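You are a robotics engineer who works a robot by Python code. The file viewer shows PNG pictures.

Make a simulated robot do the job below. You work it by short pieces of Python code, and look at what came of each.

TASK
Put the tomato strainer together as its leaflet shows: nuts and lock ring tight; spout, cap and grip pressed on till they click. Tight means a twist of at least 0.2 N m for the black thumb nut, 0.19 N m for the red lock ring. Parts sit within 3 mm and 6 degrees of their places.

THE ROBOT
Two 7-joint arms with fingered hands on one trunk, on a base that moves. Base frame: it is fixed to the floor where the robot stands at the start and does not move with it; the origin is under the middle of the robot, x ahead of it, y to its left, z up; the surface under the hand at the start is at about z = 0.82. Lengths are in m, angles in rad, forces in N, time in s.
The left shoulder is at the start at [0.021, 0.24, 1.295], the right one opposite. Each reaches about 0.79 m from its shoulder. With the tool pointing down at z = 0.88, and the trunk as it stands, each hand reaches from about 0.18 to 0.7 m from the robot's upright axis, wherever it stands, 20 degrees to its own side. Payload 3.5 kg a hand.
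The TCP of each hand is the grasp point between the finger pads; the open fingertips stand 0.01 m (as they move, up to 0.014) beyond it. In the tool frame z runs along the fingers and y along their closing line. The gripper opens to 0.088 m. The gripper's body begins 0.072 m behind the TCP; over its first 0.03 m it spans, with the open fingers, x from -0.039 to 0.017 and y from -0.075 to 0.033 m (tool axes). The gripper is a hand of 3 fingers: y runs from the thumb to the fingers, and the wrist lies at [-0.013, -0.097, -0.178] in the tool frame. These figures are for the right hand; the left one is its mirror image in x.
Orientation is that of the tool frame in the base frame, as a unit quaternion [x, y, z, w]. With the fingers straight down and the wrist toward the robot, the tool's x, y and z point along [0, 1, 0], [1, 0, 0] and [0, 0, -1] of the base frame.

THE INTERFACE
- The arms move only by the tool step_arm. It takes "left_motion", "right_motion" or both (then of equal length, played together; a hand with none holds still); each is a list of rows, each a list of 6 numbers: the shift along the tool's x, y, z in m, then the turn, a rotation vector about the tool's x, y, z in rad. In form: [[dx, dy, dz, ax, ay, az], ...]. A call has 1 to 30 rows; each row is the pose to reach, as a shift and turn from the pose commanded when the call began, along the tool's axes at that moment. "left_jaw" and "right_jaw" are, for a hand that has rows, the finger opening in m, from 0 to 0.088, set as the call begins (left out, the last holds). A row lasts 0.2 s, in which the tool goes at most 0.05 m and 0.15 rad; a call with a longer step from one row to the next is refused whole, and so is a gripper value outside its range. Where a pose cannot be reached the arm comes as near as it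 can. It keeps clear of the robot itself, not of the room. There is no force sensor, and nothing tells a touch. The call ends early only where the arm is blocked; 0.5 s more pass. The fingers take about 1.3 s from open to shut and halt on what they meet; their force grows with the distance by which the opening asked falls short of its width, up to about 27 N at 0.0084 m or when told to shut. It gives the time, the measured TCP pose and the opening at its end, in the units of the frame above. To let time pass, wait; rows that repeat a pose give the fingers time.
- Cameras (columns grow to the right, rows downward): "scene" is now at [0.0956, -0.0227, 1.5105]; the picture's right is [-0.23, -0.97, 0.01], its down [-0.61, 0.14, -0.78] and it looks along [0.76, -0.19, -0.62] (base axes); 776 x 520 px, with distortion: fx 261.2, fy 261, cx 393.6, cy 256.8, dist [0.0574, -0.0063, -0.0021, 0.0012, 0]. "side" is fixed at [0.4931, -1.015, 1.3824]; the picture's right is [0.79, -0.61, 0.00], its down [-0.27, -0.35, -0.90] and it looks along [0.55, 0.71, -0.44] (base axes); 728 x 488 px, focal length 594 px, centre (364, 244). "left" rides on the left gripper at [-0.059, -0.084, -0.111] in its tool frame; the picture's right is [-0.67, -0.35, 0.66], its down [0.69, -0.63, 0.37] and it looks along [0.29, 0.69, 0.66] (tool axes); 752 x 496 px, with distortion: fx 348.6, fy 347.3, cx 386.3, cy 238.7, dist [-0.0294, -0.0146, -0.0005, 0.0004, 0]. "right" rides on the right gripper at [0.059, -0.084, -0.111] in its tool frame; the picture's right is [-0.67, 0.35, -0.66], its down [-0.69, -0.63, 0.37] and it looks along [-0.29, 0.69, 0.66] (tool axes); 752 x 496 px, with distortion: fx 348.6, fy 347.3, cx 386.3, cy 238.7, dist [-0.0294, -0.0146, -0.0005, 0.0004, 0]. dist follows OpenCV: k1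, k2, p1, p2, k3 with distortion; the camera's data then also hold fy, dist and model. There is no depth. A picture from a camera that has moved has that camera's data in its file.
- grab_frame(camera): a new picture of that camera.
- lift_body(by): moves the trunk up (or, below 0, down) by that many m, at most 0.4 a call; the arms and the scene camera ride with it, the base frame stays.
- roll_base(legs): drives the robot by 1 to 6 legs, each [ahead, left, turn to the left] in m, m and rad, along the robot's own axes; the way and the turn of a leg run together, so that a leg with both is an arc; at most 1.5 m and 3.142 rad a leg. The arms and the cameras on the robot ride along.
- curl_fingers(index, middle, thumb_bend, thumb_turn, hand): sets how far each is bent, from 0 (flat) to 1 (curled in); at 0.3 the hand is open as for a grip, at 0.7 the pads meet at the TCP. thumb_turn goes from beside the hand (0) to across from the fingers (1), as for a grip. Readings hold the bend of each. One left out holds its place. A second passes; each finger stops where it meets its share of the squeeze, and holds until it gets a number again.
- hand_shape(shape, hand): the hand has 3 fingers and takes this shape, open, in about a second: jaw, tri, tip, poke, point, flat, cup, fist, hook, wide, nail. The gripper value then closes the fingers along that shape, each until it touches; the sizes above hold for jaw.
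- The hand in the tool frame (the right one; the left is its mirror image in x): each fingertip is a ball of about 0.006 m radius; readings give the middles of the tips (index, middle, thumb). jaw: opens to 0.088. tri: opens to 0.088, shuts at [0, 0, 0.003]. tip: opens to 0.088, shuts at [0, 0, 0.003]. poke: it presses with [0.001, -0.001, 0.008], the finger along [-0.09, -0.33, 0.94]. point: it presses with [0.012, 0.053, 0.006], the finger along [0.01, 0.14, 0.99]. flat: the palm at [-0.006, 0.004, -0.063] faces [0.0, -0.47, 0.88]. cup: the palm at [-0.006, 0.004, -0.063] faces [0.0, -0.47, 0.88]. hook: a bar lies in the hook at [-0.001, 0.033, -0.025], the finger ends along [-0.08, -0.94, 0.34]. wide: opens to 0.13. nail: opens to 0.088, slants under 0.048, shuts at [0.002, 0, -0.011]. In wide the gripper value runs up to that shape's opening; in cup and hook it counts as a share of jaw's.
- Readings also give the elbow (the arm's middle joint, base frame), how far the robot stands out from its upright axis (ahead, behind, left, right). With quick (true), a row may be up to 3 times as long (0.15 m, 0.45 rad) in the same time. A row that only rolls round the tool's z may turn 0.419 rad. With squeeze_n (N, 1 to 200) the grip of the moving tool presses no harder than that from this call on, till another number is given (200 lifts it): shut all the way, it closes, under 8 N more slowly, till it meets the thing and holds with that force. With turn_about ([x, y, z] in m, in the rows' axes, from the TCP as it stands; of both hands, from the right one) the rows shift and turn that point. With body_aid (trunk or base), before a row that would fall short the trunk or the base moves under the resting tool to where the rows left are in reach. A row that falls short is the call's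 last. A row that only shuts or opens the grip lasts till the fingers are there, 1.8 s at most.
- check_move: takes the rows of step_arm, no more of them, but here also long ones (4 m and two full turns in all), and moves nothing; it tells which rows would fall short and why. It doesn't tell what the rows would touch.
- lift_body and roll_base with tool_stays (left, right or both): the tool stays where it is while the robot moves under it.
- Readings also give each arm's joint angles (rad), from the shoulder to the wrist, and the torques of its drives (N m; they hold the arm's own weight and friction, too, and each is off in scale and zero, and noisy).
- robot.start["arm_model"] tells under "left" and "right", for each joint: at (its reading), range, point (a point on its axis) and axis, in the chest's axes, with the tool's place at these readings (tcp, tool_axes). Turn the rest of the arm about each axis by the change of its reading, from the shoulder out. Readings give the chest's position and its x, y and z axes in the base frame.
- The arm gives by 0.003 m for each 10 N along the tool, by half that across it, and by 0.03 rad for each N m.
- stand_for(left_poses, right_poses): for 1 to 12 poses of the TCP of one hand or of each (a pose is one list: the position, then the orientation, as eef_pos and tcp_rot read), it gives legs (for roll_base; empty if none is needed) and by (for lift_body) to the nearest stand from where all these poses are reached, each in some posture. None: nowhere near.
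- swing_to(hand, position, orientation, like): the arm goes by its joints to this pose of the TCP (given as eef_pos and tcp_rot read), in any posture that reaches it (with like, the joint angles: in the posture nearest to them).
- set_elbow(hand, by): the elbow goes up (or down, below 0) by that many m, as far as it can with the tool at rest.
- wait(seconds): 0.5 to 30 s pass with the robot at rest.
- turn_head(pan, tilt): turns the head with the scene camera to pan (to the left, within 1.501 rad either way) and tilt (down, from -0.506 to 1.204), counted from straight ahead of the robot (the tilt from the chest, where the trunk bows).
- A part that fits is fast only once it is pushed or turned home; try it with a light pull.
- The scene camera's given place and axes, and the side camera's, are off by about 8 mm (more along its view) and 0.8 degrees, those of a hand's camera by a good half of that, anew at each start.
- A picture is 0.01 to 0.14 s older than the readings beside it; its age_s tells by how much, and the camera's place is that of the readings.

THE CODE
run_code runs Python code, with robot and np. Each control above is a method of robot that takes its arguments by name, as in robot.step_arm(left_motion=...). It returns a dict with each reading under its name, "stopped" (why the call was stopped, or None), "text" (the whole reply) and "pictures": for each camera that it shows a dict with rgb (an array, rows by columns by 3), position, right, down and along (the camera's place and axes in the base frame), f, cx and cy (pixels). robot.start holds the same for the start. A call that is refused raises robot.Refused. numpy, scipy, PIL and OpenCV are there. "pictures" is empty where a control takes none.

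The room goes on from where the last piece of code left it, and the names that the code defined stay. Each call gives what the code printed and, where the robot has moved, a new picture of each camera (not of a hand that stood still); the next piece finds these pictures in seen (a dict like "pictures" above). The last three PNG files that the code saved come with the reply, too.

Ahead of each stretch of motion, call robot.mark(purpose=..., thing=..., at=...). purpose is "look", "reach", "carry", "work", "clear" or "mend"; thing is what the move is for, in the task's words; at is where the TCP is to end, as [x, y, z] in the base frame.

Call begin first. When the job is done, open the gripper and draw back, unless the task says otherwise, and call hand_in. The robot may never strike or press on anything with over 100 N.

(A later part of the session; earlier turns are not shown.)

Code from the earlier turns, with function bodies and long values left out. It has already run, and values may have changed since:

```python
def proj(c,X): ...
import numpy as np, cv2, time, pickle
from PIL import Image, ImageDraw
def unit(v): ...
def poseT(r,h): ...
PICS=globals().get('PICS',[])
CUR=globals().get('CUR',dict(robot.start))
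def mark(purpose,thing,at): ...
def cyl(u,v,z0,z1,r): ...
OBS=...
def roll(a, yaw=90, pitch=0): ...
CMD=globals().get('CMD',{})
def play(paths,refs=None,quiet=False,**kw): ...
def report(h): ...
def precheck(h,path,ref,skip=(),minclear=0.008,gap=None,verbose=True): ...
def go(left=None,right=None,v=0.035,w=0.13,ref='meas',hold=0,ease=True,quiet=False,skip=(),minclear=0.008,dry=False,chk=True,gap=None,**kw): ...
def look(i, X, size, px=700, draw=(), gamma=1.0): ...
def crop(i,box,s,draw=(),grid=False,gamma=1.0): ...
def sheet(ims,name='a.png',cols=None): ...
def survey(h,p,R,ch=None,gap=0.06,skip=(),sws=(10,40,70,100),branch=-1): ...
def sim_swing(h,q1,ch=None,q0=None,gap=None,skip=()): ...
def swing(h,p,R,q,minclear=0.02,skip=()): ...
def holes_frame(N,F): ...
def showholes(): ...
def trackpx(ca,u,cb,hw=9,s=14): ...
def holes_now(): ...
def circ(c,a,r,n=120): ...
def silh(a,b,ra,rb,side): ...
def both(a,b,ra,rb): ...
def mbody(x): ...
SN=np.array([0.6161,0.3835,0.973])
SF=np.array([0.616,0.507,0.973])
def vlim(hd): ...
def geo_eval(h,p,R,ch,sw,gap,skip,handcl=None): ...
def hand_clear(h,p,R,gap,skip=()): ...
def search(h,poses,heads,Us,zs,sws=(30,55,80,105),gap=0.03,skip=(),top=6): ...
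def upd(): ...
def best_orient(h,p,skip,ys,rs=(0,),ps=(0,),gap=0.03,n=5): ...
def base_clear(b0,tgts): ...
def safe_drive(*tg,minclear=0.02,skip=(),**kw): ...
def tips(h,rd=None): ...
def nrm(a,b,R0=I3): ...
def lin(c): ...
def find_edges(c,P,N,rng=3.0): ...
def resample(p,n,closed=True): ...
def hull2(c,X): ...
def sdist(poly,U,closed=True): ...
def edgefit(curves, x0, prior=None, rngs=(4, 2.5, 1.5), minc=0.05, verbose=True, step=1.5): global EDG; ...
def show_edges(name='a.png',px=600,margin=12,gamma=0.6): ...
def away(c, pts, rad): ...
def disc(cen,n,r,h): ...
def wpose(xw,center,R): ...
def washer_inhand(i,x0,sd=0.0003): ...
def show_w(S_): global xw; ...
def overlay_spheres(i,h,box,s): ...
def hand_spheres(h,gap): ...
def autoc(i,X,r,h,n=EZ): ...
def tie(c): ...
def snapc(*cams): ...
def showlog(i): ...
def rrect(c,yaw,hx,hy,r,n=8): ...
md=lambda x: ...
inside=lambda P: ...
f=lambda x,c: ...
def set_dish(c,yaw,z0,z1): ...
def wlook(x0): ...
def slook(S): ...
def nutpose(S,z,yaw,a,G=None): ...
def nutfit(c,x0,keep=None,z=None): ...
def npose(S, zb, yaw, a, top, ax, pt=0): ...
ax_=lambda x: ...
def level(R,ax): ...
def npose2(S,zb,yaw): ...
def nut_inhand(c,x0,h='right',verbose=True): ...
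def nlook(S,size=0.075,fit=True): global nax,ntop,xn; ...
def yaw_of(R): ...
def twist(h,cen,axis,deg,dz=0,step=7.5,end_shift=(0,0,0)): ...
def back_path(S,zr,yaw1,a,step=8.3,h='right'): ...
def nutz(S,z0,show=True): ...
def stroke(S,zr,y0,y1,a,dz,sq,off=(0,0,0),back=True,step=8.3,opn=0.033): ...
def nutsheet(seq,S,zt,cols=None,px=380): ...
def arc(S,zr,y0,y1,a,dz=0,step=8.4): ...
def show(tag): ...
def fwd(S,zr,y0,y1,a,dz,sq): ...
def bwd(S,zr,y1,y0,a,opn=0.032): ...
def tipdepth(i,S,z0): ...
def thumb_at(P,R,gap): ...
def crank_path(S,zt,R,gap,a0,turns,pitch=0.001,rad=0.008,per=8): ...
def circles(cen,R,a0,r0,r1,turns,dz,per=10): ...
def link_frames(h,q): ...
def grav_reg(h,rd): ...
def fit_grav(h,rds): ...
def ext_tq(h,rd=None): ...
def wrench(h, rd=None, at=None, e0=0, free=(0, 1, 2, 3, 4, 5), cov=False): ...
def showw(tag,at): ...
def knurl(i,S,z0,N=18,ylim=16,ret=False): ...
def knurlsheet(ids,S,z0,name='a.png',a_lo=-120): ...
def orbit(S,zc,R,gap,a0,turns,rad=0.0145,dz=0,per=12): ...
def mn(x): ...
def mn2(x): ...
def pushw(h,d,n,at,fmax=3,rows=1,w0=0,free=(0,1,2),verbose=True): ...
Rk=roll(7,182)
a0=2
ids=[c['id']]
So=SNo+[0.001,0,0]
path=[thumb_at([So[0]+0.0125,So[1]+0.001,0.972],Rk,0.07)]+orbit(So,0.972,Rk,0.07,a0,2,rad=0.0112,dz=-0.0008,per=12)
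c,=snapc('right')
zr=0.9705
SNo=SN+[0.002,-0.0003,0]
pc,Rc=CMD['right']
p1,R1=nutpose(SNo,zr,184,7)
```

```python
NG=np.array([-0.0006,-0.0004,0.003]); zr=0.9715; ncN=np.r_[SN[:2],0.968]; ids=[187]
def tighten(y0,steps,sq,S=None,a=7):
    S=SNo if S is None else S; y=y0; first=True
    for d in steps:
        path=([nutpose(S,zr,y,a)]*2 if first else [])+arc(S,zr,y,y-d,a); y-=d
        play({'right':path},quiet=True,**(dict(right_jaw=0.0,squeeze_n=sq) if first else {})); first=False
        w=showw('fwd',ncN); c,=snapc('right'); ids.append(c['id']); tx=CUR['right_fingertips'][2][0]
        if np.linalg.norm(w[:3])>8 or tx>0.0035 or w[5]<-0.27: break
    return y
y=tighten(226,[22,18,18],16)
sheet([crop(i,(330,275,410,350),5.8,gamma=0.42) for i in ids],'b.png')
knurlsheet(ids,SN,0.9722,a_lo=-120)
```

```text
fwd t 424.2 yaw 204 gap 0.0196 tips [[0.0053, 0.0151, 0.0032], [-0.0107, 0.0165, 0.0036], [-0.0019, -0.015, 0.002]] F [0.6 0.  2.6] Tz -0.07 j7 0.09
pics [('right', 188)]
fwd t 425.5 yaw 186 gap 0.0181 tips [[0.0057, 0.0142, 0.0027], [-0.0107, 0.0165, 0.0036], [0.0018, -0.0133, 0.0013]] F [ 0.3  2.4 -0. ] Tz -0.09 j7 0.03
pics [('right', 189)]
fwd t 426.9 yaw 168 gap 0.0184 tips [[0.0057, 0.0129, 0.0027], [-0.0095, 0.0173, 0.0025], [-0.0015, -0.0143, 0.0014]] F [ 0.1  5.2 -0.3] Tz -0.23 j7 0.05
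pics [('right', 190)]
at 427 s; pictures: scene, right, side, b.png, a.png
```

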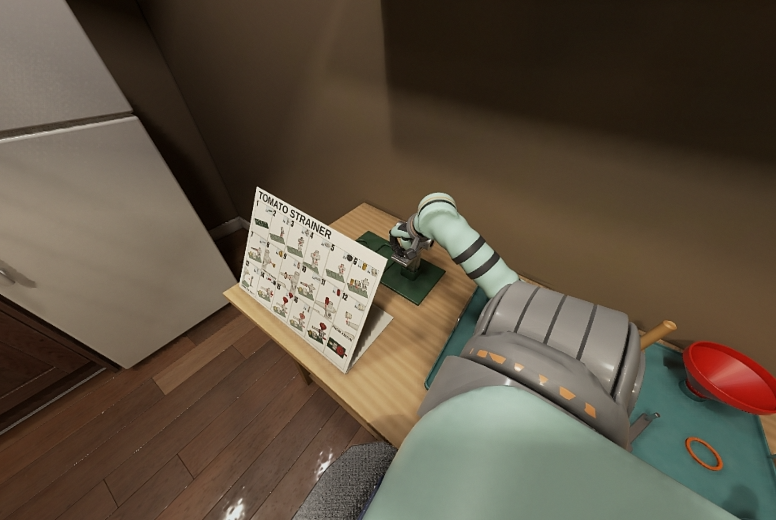

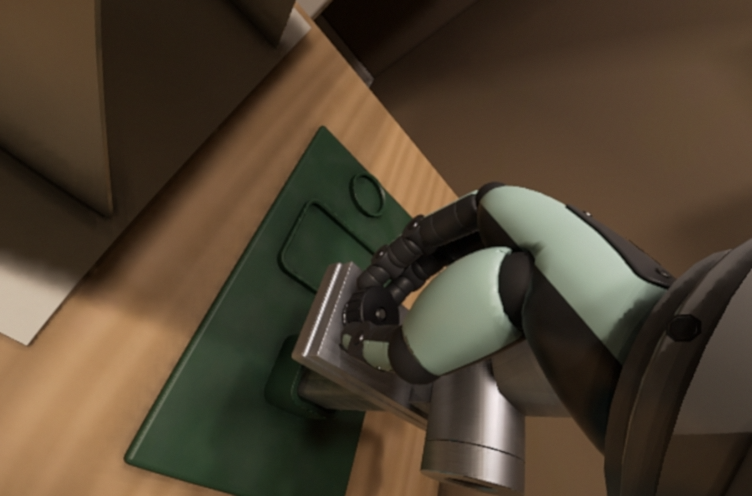

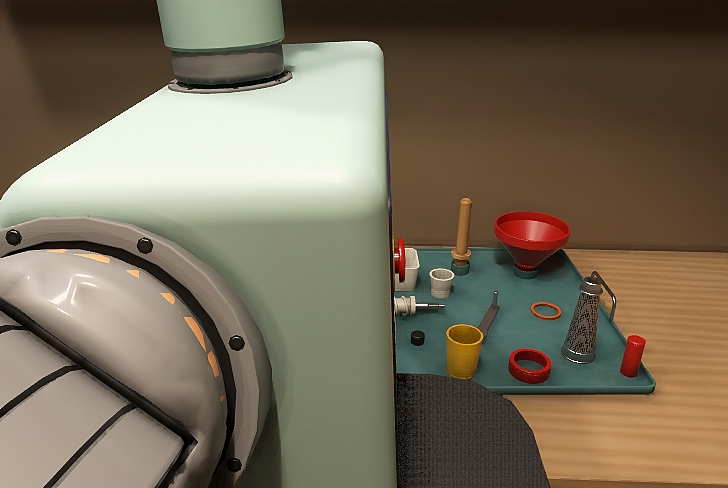

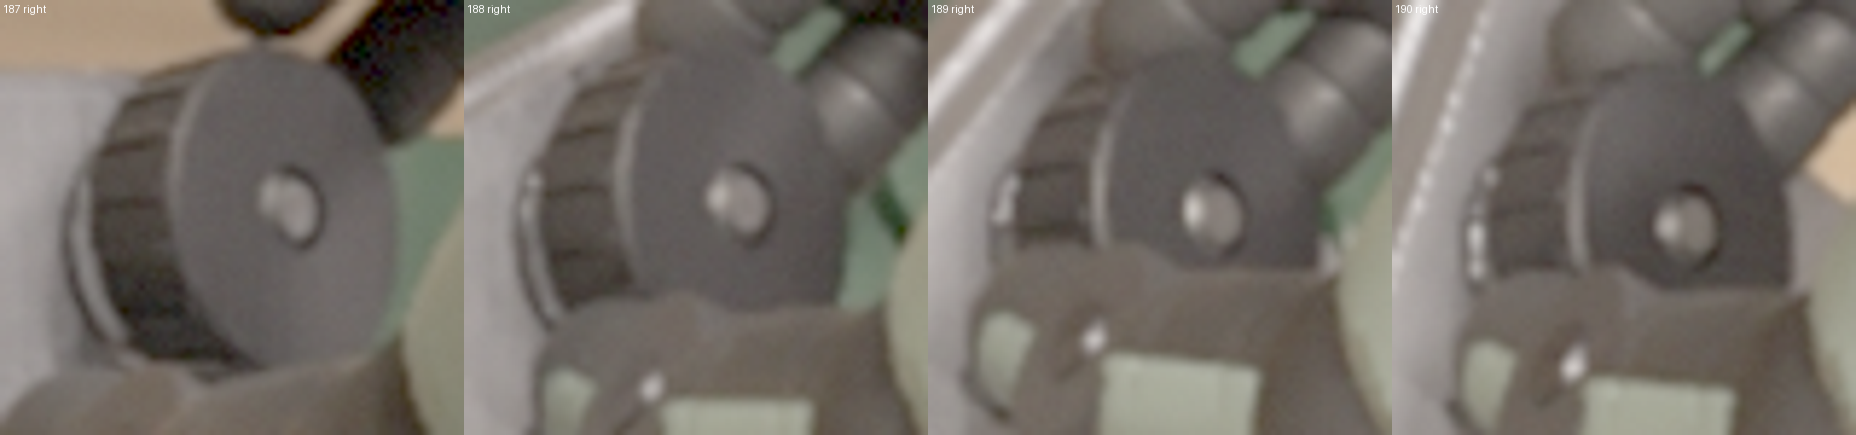

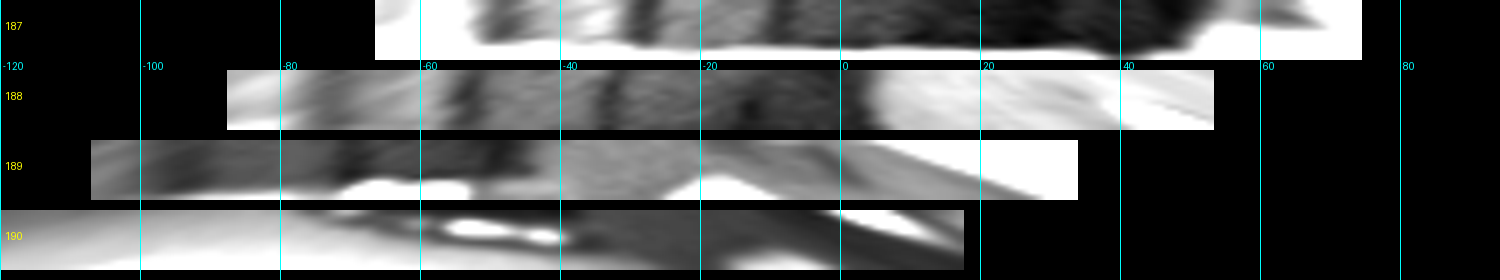

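```python
bwd(SNo,zr,y,215,7,0.033); c,=snapc('right'); ids=[c['id']]
y=tighten(215,[20,14,12],18)
sheet([crop(i,(330,275,410,350),5.8,gamma=0.42) for i in ids],'b.png')
```

```text
pics [('right', 191)]
fwd t 432.3 yaw 195 gap 0.0172 tips [[0.0063, 0.0137, 0.0034], [-0.0077, 0.0148, 0.0034], [-0.0038, -0.0151, 0.0016]] F [1.3 0.3 2.2] Tz -0.05 j7 0.07
pics [('right', 192)]
fwd t 433.2 yaw 181 gap 0.0169 tips [[0.0063, 0.0137, 0.0034], [-0.0077, 0.0135, 0.0032], [-0.0026, -0.0152, 0.0027]] F [ 2.4 -1.   1.5] Tz -0.16 j7 0.17
pics [('right', 193)]
fwd t 434.1 yaw 169 gap 0.0159 tips [[0.0063, 0.0137, 0.0034], [-0.0077, 0.0135, 0.0032], [-0.0026, -0.0152, 0.0027]] F [ 2.4 -1.8  2.3] Tz -0.31 j7 0.29
pics [('right', 194)]
at 434 s; pictures: scene, side, b.png
```

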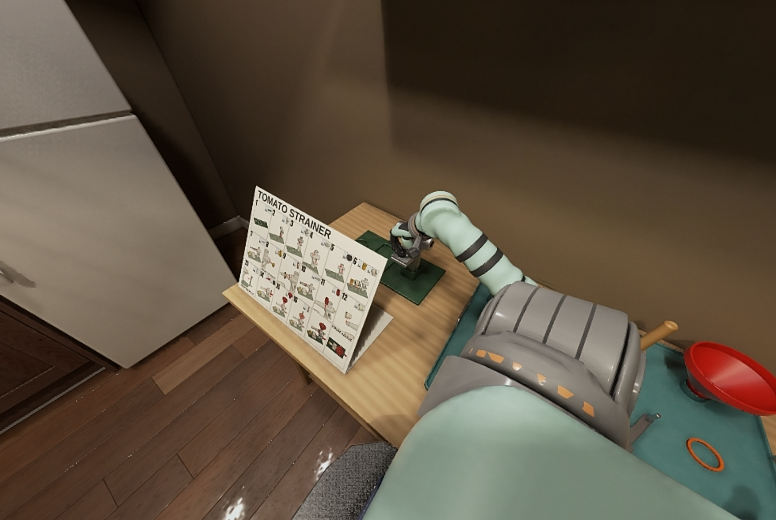

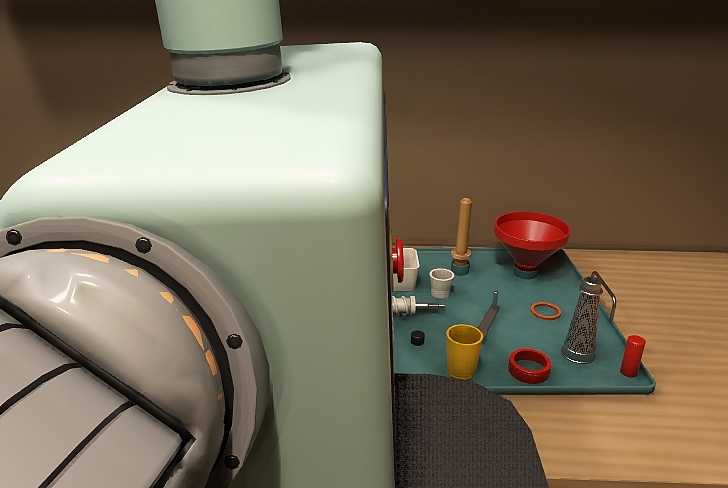

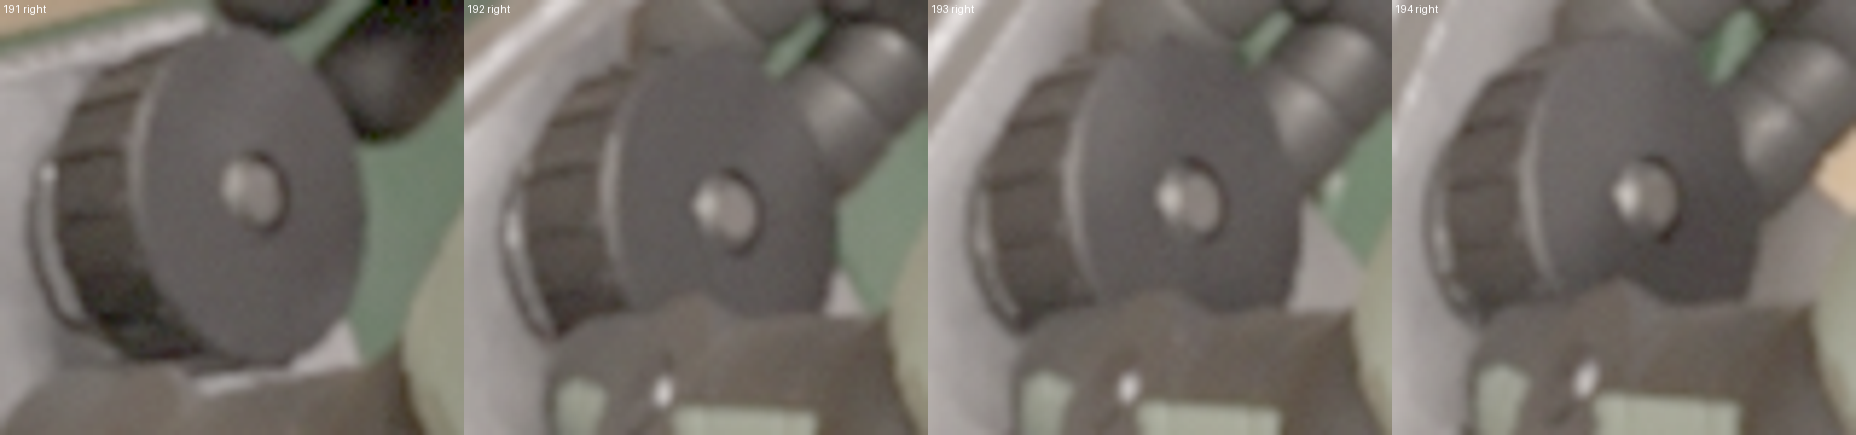

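```python
play({'right':arc(SNo,zr,169,162,7)},quiet=True); w=showw('fwd',ncN)
c,=snapc('right'); sheet([crop(i,(330,275,410,350),7,gamma=0.42) for i in(194,c['id'])],'b.png')
pc,Rc=CMD['right']
play({'right':[(pc,Rc)]*2},quiet=True,right_jaw=0.035)
OBS['nutN']=cyl(SN[0],SN[1],0.956,0.9735,0.0131)
SFo=SF+[0.002,-0.0003,0]; p1,R1=nutpose(SFo,0.9712,210,-8)
wps=[(pc+[0,0,0.018],Rc),(np.array([0.70,0.375,1.02]),roll(3,180)),(np.array([0.73,0.44,1.03]),roll(0,185)),(np.array([0.70,0.52,1.02]),roll(-8,195)),(p1+[0.01,0.004,0.025],R1),(p1+[0,0,0.014],R1),(p1,R1)]
paths=go(right=wps,ref='cmd',v=0.025,w=0.13,skip=('postP','nut'),dry=True,minclear=0.004)
```

```text
fwd t 434.9 yaw 162 gap 0.0153 tips [[0.0053, 0.0146, 0.0033], [-0.0077, 0.0135, 0.0032], [-0.0014, -0.0149, 0.0019]] F [ 2.2 -2.   3.6] Tz -0.26 j7 0.27
pics [('right', 195)]
right n 16 err 0.0000 margin j4 0.25 | q [ 0.08  1.07  0.57  1.06  2.14 -2.   -0.43] elb [0.886 0.387 1.111] | hCollar/finger 9 hTube/finger 11 leaflet/cam 13 hNeck/finger 15
at 436 s; pictures: scene, right, side, b.png
```

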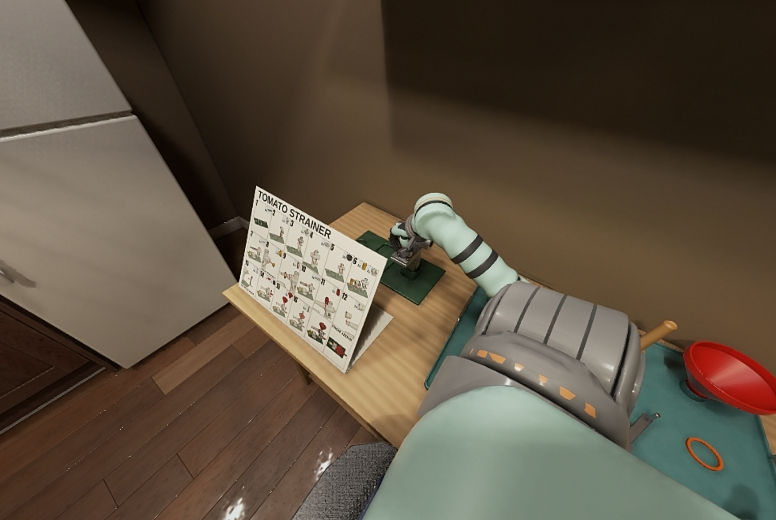

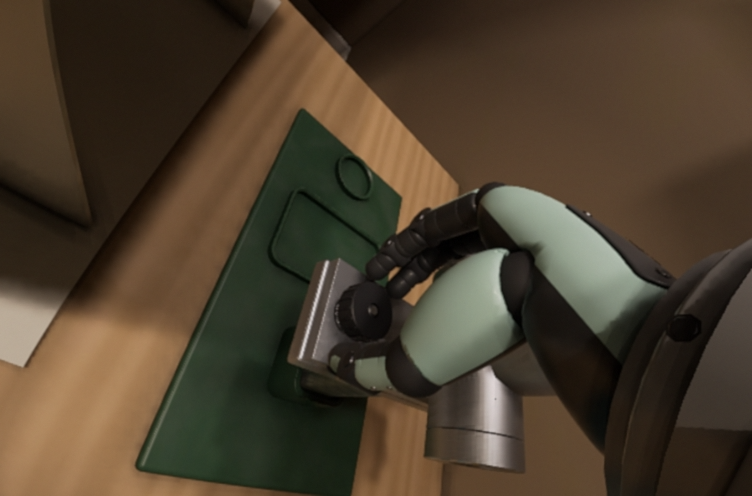

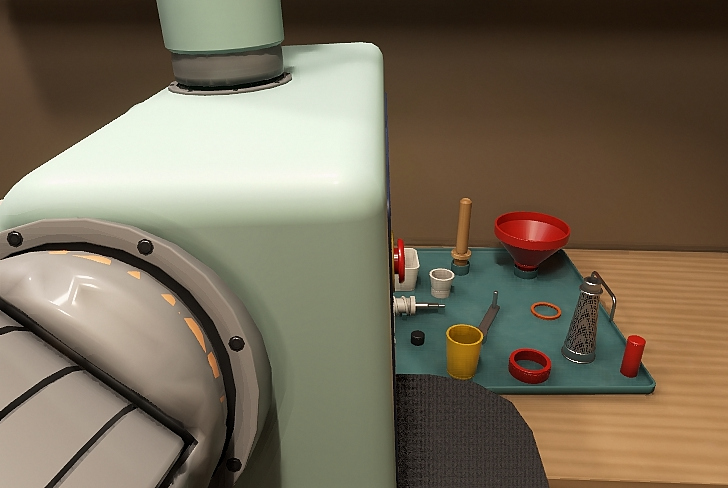

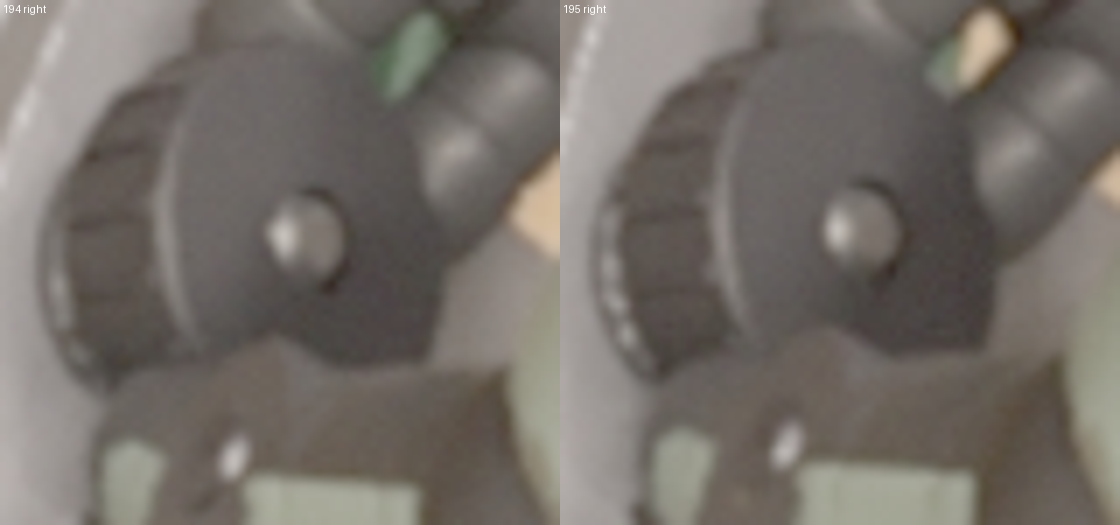

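```python
def tighten(y0,steps,sq,S,a,goal=-0.36):
    y=y0; first=True; at=np.r_[S[:2],0.968]
    for d in steps:
        path=([nutpose(S,zr,y,a)]*2 if first else [])+arc(S,zr,y,y-d,a); y-=d
        play({'right':path},quiet=True,**(dict(right_jaw=0.0,squeeze_n=sq) if first else {})); first=False
        w=showw('fwd',at); c,=snapc('right'); ids.append(c['id']); tx=CUR['right_fingertips'][2][0]
        if np.linalg.norm(w[:3])>8 or tx>0.003 or w[5]<goal: break
    return y
play({'right':arc(SNo,zr,162,212,7)},quiet=True); c,=snapc('right'); ids=[c['id']]
y=tighten(212,[28,12,9],19,SNo,7)
sheet([crop(i,(330,275,410,350),5.8,gamma=0.42) for i in ids],'b.png')
```

```text
pics [('right', 196)]
fwd t 441.0 yaw 184 gap 0.0166 tips [[0.0064, 0.0111, 0.0032], [-0.0094, 0.0161, 0.0031], [-0.0036, -0.0145, 0.0026]] F [1.8 2.8 2.1] Tz -0.20 j7 0.08
pics [('right', 197)]
fwd t 441.8 yaw 172 gap 0.0165 tips [[0.0064, 0.0111, 0.0032], [-0.0083, 0.0165, 0.0033], [-0.0036, -0.0145, 0.0026]] F [3.1 5.2 0.6] Tz -0.39 j7 0.12
pics [('right', 198)]
at 442 s; pictures: scene, right, side, b.png
```

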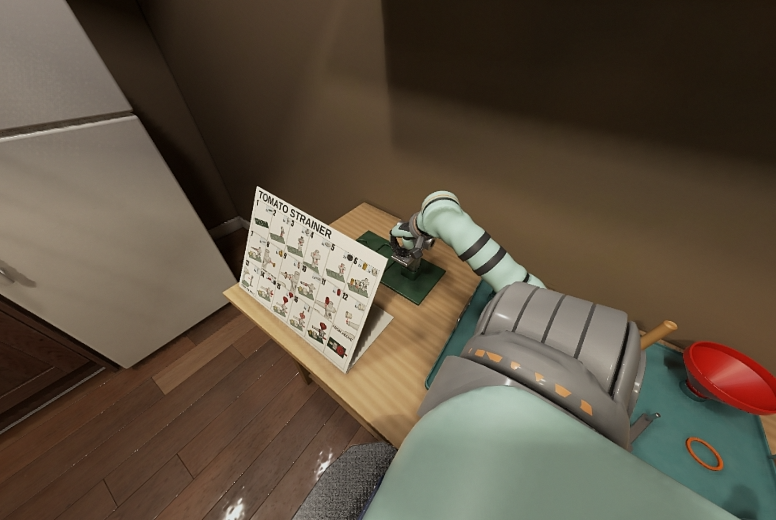

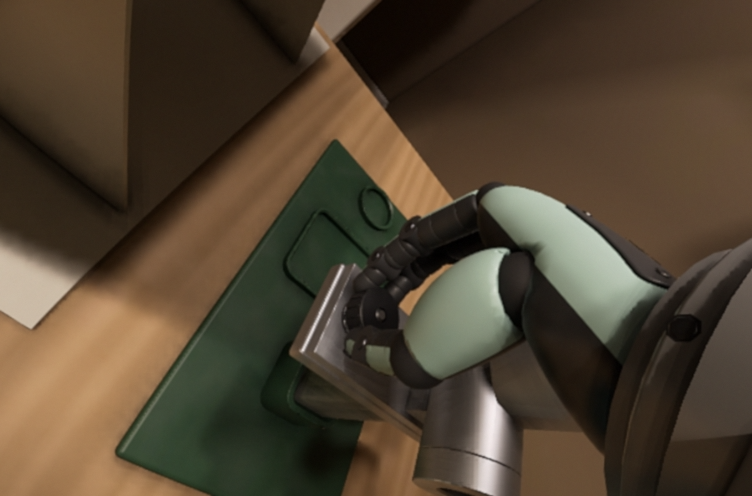

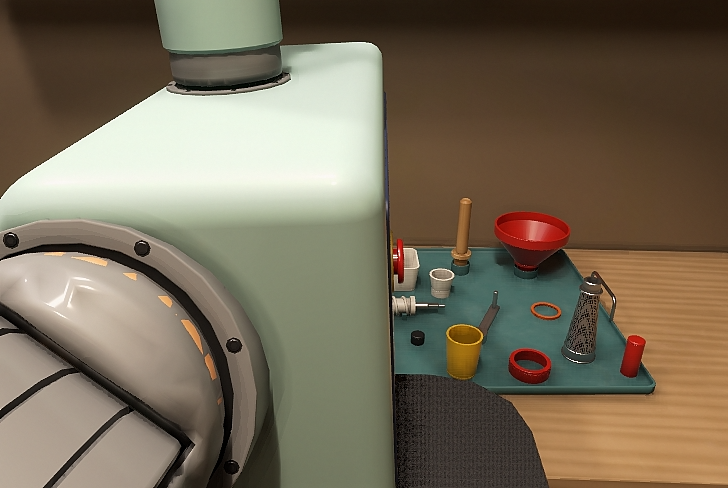

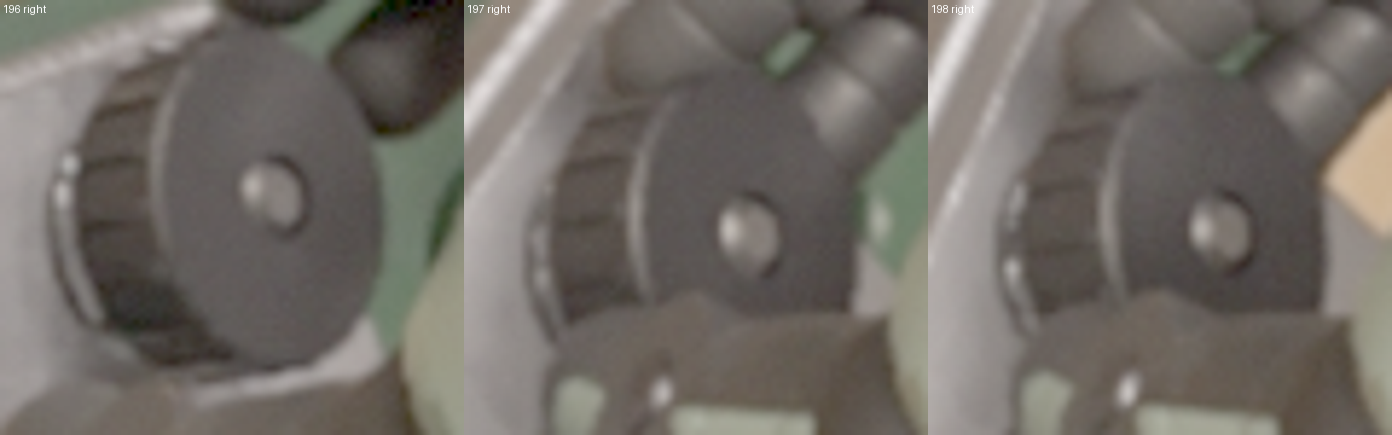

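```python
pc,Rc=CMD['right']
play({'right':[(pc,Rc)]},quiet=True,right_jaw=0.036)
mark('reach','black thumb nut',p1)
wps=[(pc+[0,0,0.018],Rc),(np.array([0.70,0.375,1.02]),roll(3,180)),(np.array([0.73,0.44,1.03]),roll(0,185)),(np.array([0.70,0.52,1.02]),roll(-8,195)),(p1+[0.01,0.004,0.025],R1),(p1+[0,0,0.014],R1),(p1,R1)]
go(right=wps,ref='cmd',v=0.025,w=0.13,skip=('postP','nut'),minclear=0.004)
x_=nutz(SF,0.9722); ids=[len(PICS)-1]; report('right')
```

```text
right n 16 err 0.0000 margin j4 0.26 | q [ 0.07  1.09  0.54  1.05  2.16 -1.96 -0.45] elb [0.888 0.389 1.116] | hCollar/finger 9 hTube/finger 11 hNeck/finger 15 leaflet/cam 31
right t 447.0 [0.6189 0.5063 0.9736] dp [ 1.2 -0.1 -0.7] dr [-2. -4. -4.] gap 0.0377 elb [0.889 0.39  1.112] q [ 0.06  1.08  0.57  1.07  2.15 -1.99 -0.43] chz 1.241
pics [('right', 199)]
edgefit [0.6151 0.5074 0.9725] sd [0.26 0.06 0.31] n [69, 22] med [0.24, 0.41]
rim in tool [-0.0036  0.0036  0.0037]
right t 447.0 [0.6197 0.5065 0.9727] dp [ 1.9  0.2 -1.6] dr [-2. -3. -3.] gap 0.0377 elb [0.889 0.39  1.112] q [ 0.06  1.08  0.57  1.07  2.15 -1.99 -0.43] chz 1.241
at 447 s; pictures: scene, right, side, a.png
```

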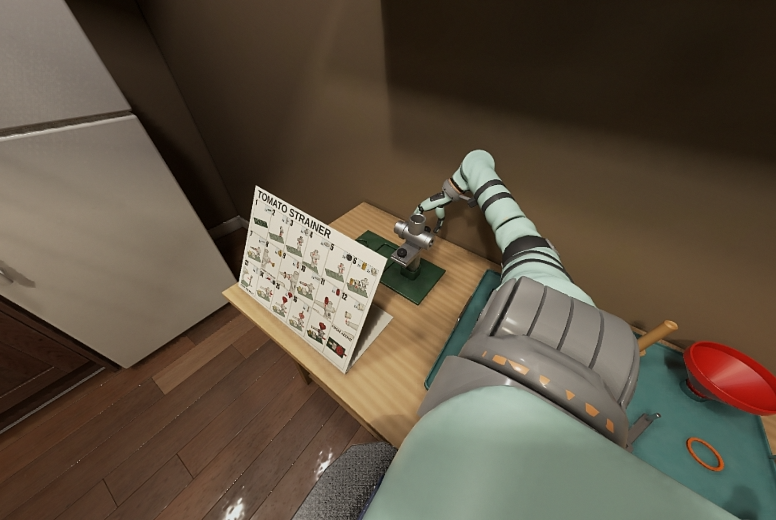

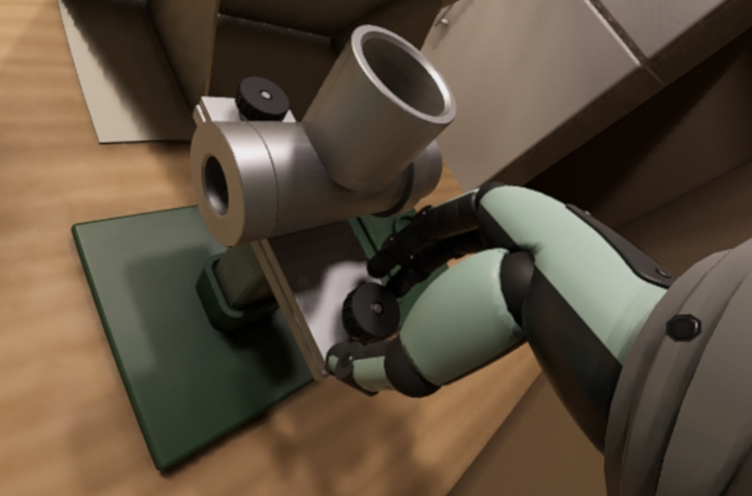

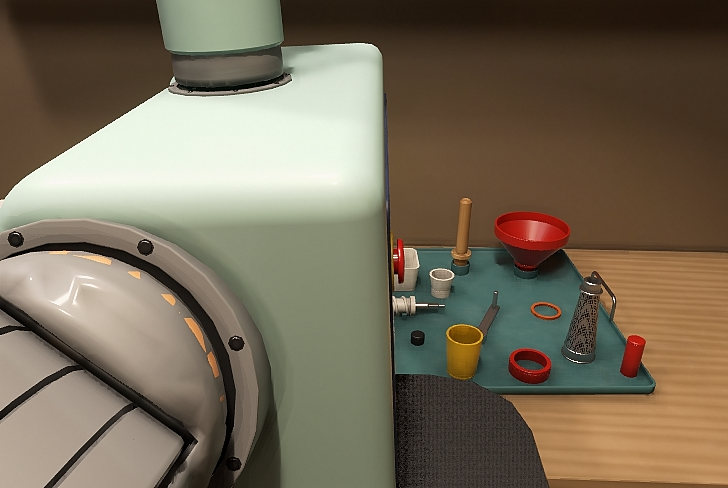

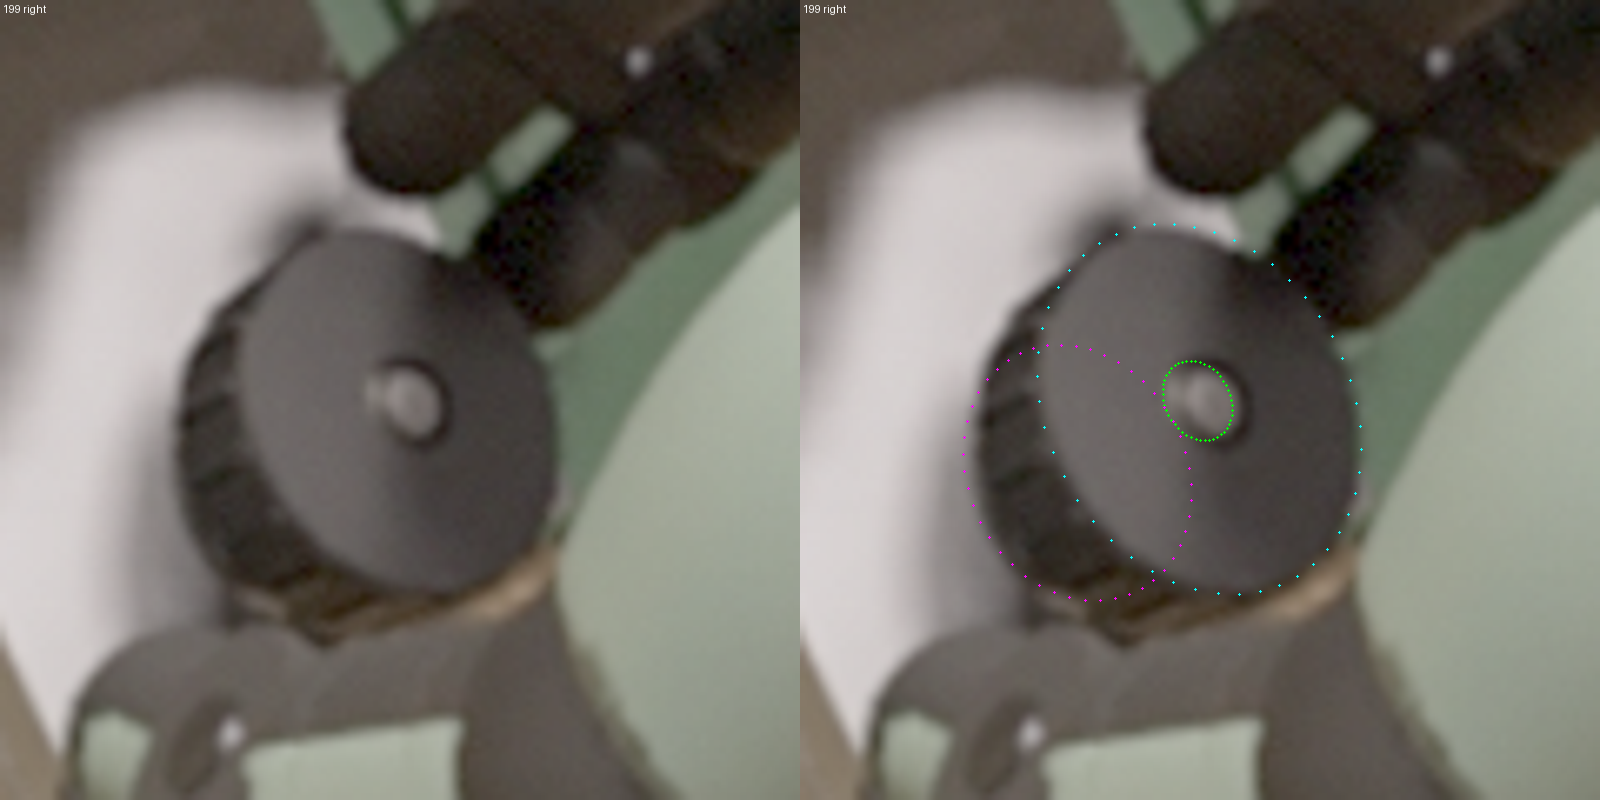

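```python
import inspect
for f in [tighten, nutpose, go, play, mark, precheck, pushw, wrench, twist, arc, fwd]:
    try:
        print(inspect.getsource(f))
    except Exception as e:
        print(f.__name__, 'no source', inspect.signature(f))
print(SF, SFo, poseT(CUR,'right'))
import os
print(os.getcwd(), sorted(os.listdir('.'))[:80])
```

```text
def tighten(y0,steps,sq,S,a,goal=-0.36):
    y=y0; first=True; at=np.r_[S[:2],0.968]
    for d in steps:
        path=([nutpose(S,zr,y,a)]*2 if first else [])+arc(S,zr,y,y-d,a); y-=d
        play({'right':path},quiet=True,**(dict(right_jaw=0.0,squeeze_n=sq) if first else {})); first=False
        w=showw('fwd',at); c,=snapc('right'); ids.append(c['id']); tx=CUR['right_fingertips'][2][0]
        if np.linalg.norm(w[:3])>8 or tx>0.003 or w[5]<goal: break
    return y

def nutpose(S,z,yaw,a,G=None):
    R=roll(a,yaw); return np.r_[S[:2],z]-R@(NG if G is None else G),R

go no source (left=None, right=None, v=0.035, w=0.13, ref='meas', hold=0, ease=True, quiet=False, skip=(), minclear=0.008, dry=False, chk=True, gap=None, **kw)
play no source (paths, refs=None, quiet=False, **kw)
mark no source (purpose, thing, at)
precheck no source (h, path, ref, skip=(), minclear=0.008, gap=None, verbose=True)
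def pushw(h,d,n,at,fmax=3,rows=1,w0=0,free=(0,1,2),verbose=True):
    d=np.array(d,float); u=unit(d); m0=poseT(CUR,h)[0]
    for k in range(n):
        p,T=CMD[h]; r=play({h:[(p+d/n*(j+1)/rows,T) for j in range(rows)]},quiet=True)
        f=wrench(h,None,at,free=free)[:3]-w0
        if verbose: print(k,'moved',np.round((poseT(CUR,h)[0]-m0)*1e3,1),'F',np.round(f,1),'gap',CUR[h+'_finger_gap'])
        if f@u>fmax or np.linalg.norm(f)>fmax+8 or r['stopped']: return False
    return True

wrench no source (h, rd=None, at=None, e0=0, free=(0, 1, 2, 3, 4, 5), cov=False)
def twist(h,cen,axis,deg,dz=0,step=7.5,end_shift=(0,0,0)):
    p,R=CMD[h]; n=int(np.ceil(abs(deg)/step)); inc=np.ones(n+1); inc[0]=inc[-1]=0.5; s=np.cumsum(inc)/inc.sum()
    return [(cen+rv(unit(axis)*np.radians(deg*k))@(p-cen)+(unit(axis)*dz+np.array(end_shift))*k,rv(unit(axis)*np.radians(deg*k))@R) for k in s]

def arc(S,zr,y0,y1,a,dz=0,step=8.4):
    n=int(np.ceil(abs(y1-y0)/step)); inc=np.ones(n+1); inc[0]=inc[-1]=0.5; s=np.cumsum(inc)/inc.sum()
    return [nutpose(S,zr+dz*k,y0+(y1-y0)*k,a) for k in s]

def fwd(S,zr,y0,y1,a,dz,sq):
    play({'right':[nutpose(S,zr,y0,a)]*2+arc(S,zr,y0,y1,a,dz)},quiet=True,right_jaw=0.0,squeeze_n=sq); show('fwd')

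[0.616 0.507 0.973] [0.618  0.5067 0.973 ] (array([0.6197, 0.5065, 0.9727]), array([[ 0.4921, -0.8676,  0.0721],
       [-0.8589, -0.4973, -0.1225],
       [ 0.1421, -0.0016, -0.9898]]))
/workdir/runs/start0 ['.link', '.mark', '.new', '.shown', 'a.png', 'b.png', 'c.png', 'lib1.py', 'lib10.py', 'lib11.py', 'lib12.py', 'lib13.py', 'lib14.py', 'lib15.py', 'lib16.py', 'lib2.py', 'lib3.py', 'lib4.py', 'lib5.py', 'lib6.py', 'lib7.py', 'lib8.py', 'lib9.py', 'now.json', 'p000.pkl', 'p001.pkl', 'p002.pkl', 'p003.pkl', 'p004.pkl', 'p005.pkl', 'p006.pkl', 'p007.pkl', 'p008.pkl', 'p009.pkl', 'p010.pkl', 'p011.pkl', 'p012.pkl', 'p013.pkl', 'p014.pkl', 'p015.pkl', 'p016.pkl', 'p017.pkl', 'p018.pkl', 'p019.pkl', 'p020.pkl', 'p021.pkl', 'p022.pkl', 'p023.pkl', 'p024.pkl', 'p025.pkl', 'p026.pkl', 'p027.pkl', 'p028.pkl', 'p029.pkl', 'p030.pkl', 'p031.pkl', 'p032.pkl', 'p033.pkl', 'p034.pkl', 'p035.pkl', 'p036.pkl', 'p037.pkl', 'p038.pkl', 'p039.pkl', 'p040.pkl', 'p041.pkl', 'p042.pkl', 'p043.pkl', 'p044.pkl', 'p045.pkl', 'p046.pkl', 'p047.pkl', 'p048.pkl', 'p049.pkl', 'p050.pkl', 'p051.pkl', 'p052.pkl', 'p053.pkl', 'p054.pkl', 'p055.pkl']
at 447 s; pictures: none, as the robot has not moved
```

```python
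SFo=SF+np.array([-0.001,0,0]); zr=0.9705; ids=[]
mark('work','thumb nut',nutpose(SFo,zr,170,-8)[0])
play({'right':[nutpose(SFo,zr,210,-8)]},quiet=True)
y=tighten(210,[26,10,8],17,SFo,-8,goal=-0.30)
print(y,ids)
sheet([look(i,np.r_[SF[:2],0.97],0.07,500,gamma=0.7) for i in ids],'a.png')
```

```text
fwd t 449.9 yaw 184 gap 0.0159 tips [[0.0041, 0.0108, 0.0026], [-0.0087, 0.014, 0.0032], [-0.0028, -0.0173, 0.0018]] F [-1.9  4.1  0.9] Tz -0.14 j7 0.05
pics [('right', 200)]
fwd t 451.0 yaw 175 gap 0.0166 tips [[0.0048, 0.0101, 0.0034], [-0.0101, 0.0135, 0.0031], [-0.0019, -0.0173, 0.0024]] F [-0.6  5.   1.9] Tz -0.23 j7 0.1
pics [('right', 201)]
fwd t 451.8 yaw 166 gap 0.0167 tips [[0.007, 0.0101, 0.0024], [-0.0101, 0.0135, 0.0031], [-0.0019, -0.0173, 0.0024]] F [-2.4  5.3  3.7] Tz -0.39 j7 0.27
pics [('right', 202)]
166 [200, 201, 202]
at 452 s; pictures: scene, right, side, a.png
```

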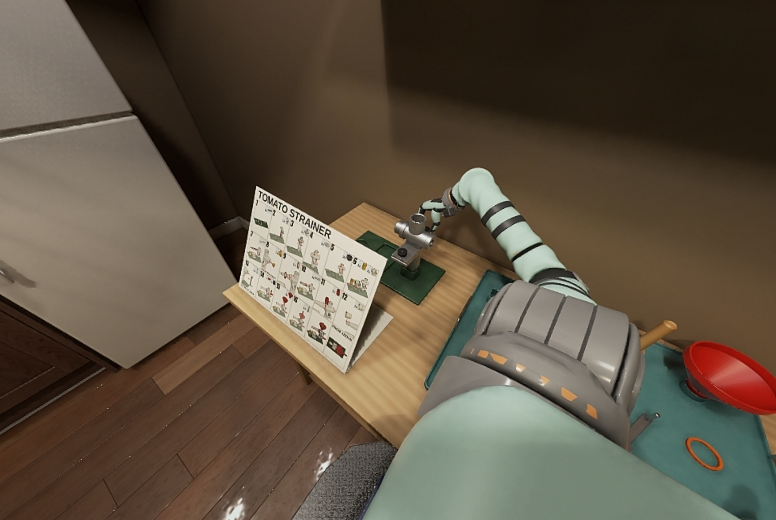

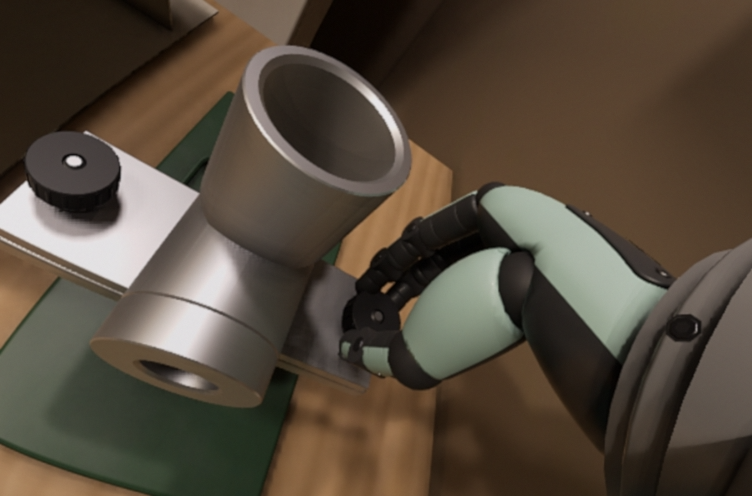

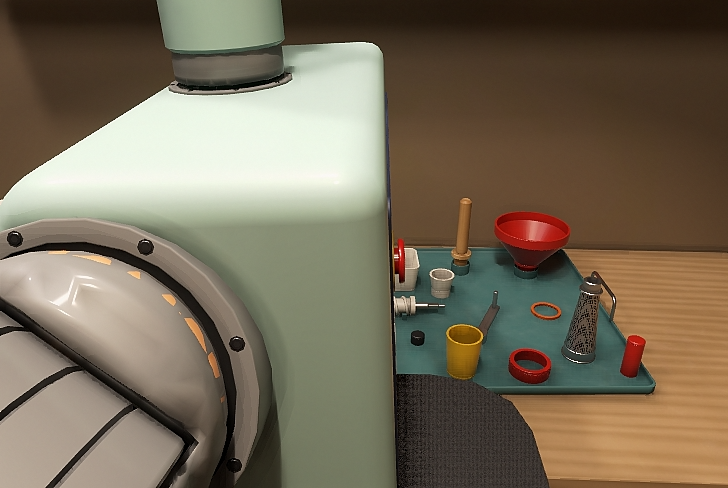

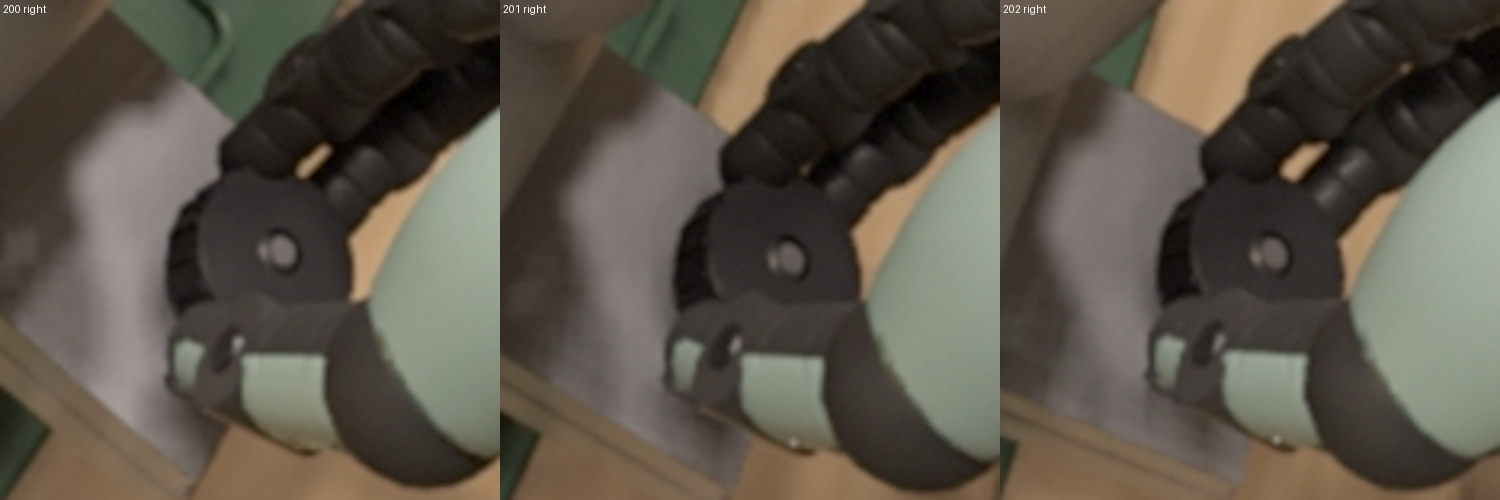

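```python
LC=np.array([0.457,0.175,0.95])
res=[]
for c in PICS:
    d=(LC-c['position']); z=d@c['along']
    if z<=0.05: continue
    u=proj(c,LC); H,W=c['rgb'].shape[:2]
    n=unit(np.array([0,-0.263,0.149]))
    cosv=-(unit(d)@n)
    if 0<u[0]<W and 0<u[1]<H and cosv>0.3: res.append((round(c['f']/np.linalg.norm(d)*cosv),c['id'],c['cam'],np.round(u),round(cosv,2)))
res.sort(key=lambda a:-a[0]); print(res[:14])
print({k:v for k,v in OBS.items()})
```

```text
[(1080, 15, 'right', array([240.,  62.]), np.float64(0.9)), (969, 10, 'right', array([225.,  94.]), np.float64(0.93)), (862, 9, 'left', array([510.,  40.]), np.float64(0.95)), (827, 3, 'right', array([243., 293.]), np.float64(0.6)), (689, 16, 'right', array([217., 261.]), np.float64(0.7)), (547, 7, 'right', array([504., 380.]), np.float64(0.7)), (397, 11, 'scene', array([409., 226.]), np.float64(0.96)), (397, 18, 'scene', array([409., 226.]), np.float64(0.96)), (334, 8, 'scene', array([406., 263.]), np.float64(0.94)), (307, 28, 'scene', array([214., 341.]), np.float64(0.66)), (307, 32, 'scene', array([214., 341.]), np.float64(0.66)), (307, 35, 'scene', array([214., 341.]), np.float64(0.66)), (307, 38, 'scene', array([214., 341.]), np.float64(0.66)), (307, 45, 'scene', array([214., 341.]), np.float64(0.66))]
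{'table': ('b', array([1.0025, 0.37  , 0.77  ]), array([0.7675, 0.31  , 0.05  ]), None), 'wall': ('b', array([0.5   , 0.7855, 1.25  ]), array([1.5   , 0.1145, 1.25  ]), None), 'wallR': ('b', array([ 1.9 , -0.5 ,  1.25]), array([0.1 , 1.5 , 1.25]), None), 'leaflet': ('b', array([0.457 , 0.1755, 0.9535]), array([0.212, 0.152, 0.004]), array([[ 1.   ,  0.   ,  0.   ],
       [ 0.   ,  0.5  , -0.866],
       [ 0.   ,  0.866,  0.5  ]])), 'tray': ('b', array([1.11  , 0.4175, 0.8235]), array([0.31  , 0.2225, 0.0035]), None), 'handleL': ('b', array([0.8   , 0.415 , 0.8475]), array([0.005 , 0.055 , 0.0275]), None), 'handleR': ('b', array([1.4175, 0.415 , 0.8475]), array([0.0075, 0.055 , 0.0275]), None), 'gbase': ('b', array([0.535 , 0.4475, 0.825 ]), array([0.165 , 0.0825, 0.005 ]), None), 'socket': ('b', array([0.6175, 0.4525, 0.845 ]), array([0.0275, 0.0275, 0.015 ]), None), 'auger': ('c', [0.875, 0.39, 0.841], [1.14, 0.398, 0.841], 0.018), 'cup': ('c', [1.1495, 0.2444, 0.82], [1.1495, 0.2444, 0.889], 0.028), 'spout': ('c', [1.137, 0.467, 0.82], [1.137, 0.467, 0.864], 0.022), 'screen': ('c', [np.float64(1.3342080432889762), np.float64(0.2931124860127161), 0.82], [np.float64(1.3342080432889762), np.float64(0.2931124860127161), np.float64(0.9567890728246942)], 0.017), 'grip': ('c', [np.float64(1.3971166704189881), np.float64(0.25076817188475053), 0.82], [np.float64(1.3971166704189881), np.float64(0.25076817188475053), np.float64(0.8847793433768505)], 0.0115), 'ring': ('c', [np.float64(1.2509506572959972), np.float64(0.2522957355621875), 0.82], [np.float64(1.2509506572959972), np.float64(0.2522957355621875), np.float64(0.8454116276856406)], 0.032), 'hopperA': ('c', [1.306, 0.545, 0.912], [1.306, 0.545, 0.93], 0.069), 'hopperB': ('c', [1.306, 0.545, 0.82], [1.306, 0.545, 0.89], 0.04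), 'pusher': ('c', [np.float64(1.1822176205789925), np.float64(0.5520046621451068), 0.82], [np.float64(1.1822176205789925), np.float64(0.5520046621451068), np.float64(0.9781370940069198)], 0.0115), 'pusherB': ('c', [1.1812, 0.552, 0.82], [1.1812, 0.552, 0.868], 0.0195), 'cap': ('c', [1.088, 0.316, 0.82], [1.088, 0.316, 0.84], 0.011), 'pin': ('c', [1.223, 0.41, 0.82], [1.223, 0.41, 0.863], 0.004), 'bush': ('c', [np.float64(1.062053960407768), np.float64(0.5831975242933465), 0.82], [np.float64(1.062053960407768), np.float64(0.5831975242933465), np.float64(0.8459408081065358)], 0.017), 'postP': ('b', array([0.616 , 0.4455, 0.9483]), array([0.026 , 0.0775, 0.0073]), None), 'postS': ('b', array([0.616, 0.447, 0.886]), array([0.021, 0.016, 0.056]), None), 'hTube': ('c', array([0.556 , 0.4447, 0.99  ]), array([0.6684, 0.4447, 0.99  ]), 0.023), 'hCollar': ('c', array([0.5767, 0.4447, 0.99  ]), array([0.588 , 0.4447, 0.99  ]), 0.0255), 'hNeck': ('c', [0.617, 0.4447, 0.99], [0.617, 0.4447, 1.0464], 0.022), 'screenB': ('c', [np.float64(1.3342080432889762), np.float64(0.2931124860127161), 0.82], [np.float64(1.3342080432889762), np.float64(0.2931124860127161), 0.88], 0.025), 'fridge': ('b', array([-0.81, -0.3 ,  1.  ]), array([0.39, 0.6 , 1.  ]), None), 'hopperM': ('c', [1.306, 0.545, 0.885], [1.306, 0.545, 0.912], 0.06), 'dishA': ('b', array([1.0328, 0.5064, 0.85  ]), array([0.064, 0.03 , 0.024]), array([[ 0.999 , -0.0436,  0.    ],
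       [ 0.0436,  0.999 ,  0.    ],
       [ 0.    ,  0.    ,  1.    ]])), 'dishB': ('b', array([1.0328, 0.5064, 0.85  ]), array([0.051, 0.043, 0.024]), array([[ 0.999 , -0.0436,  0.    ],
       [ 0.0436,  0.999 ,  0.    ],
       [ 0.    ,  0.    ,  1.    ]])), 'dishC0': ('c', [np.float64(1.0823999906028243), np.float64(0.5386029443266327), 0.826], [np.float64(1.0823999906028243), np.float64(0.5386029443266327), 0.874], 0.013), 'dishC1': ('c', [np.float64(0.9804970720014748), np.float64(0.5341537668153684), 0.826], [np.float64(0.9804970720014748), np.float64(0.5341537668153684), 0.874], 0.013), 'dishC2': ('c', [np.float64(0.983114235243395), np.float64(0.47421087352045693), 0.826], [np.float64(0.983114235243395), np.float64(0.47421087352045693), 0.874], 0.013), 'dishC3': ('c', [np.float64(1.0850171538447446), np.float64(0.4786600510317212), 0.826], [np.float64(1.0850171538447446), np.float64(0.4786600510317212), 0.874], 0.013), 'holder': ('b', array([0.8775, 0.5175, 0.835 ]), array([0.0225, 0.0275, 0.015 ]), None), 'nutF': ('c', [np.float64(0.616), np.float64(0.507), 0.956], [np.float64(0.616), np.float64(0.507), 0.9735], 0.0131), 'nutN': ('c', [np.float64(0.6161), np.float64(0.3835), 0.956], [np.float64(0.6161), np.float64(0.3835), 0.9735], 0.0131)}
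at 452 s; pictures: none, as the robot has not moved
```

```python
import cv2
_,lc,lh,LR=OBS['leaflet']
def rectify(i,x0,x1,y0,y1,ppm):
    xs=np.arange(x0,x1,1/ppm); ys=np.arange(y1,y0,-1/ppm)
    X,Y=np.meshgrid(xs,ys); P=lc+X[...,None]*LR[:,0]+Y[...,None]*LR[:,1]
    u=proj(PICS[i],P.reshape(-1,3)).reshape(X.shape+(2,)).astype(np.float32)
    return Image.fromarray(cv2.remap(PICS[i]['rgb'],u[...,0],u[...,1],cv2.INTER_CUBIC))
rectify(15,-0.22,0.22,-0.16,0.06,4400).save('a.png')
rectify(10,-0.22,0.22,-0.16,0.06,4400).save('b.png')
rectify(9,-0.22,0.22,-0.16,0.06,4400).save('c.png')
```

```text
at 452 s; pictures: a.png, b.png, c.png
```

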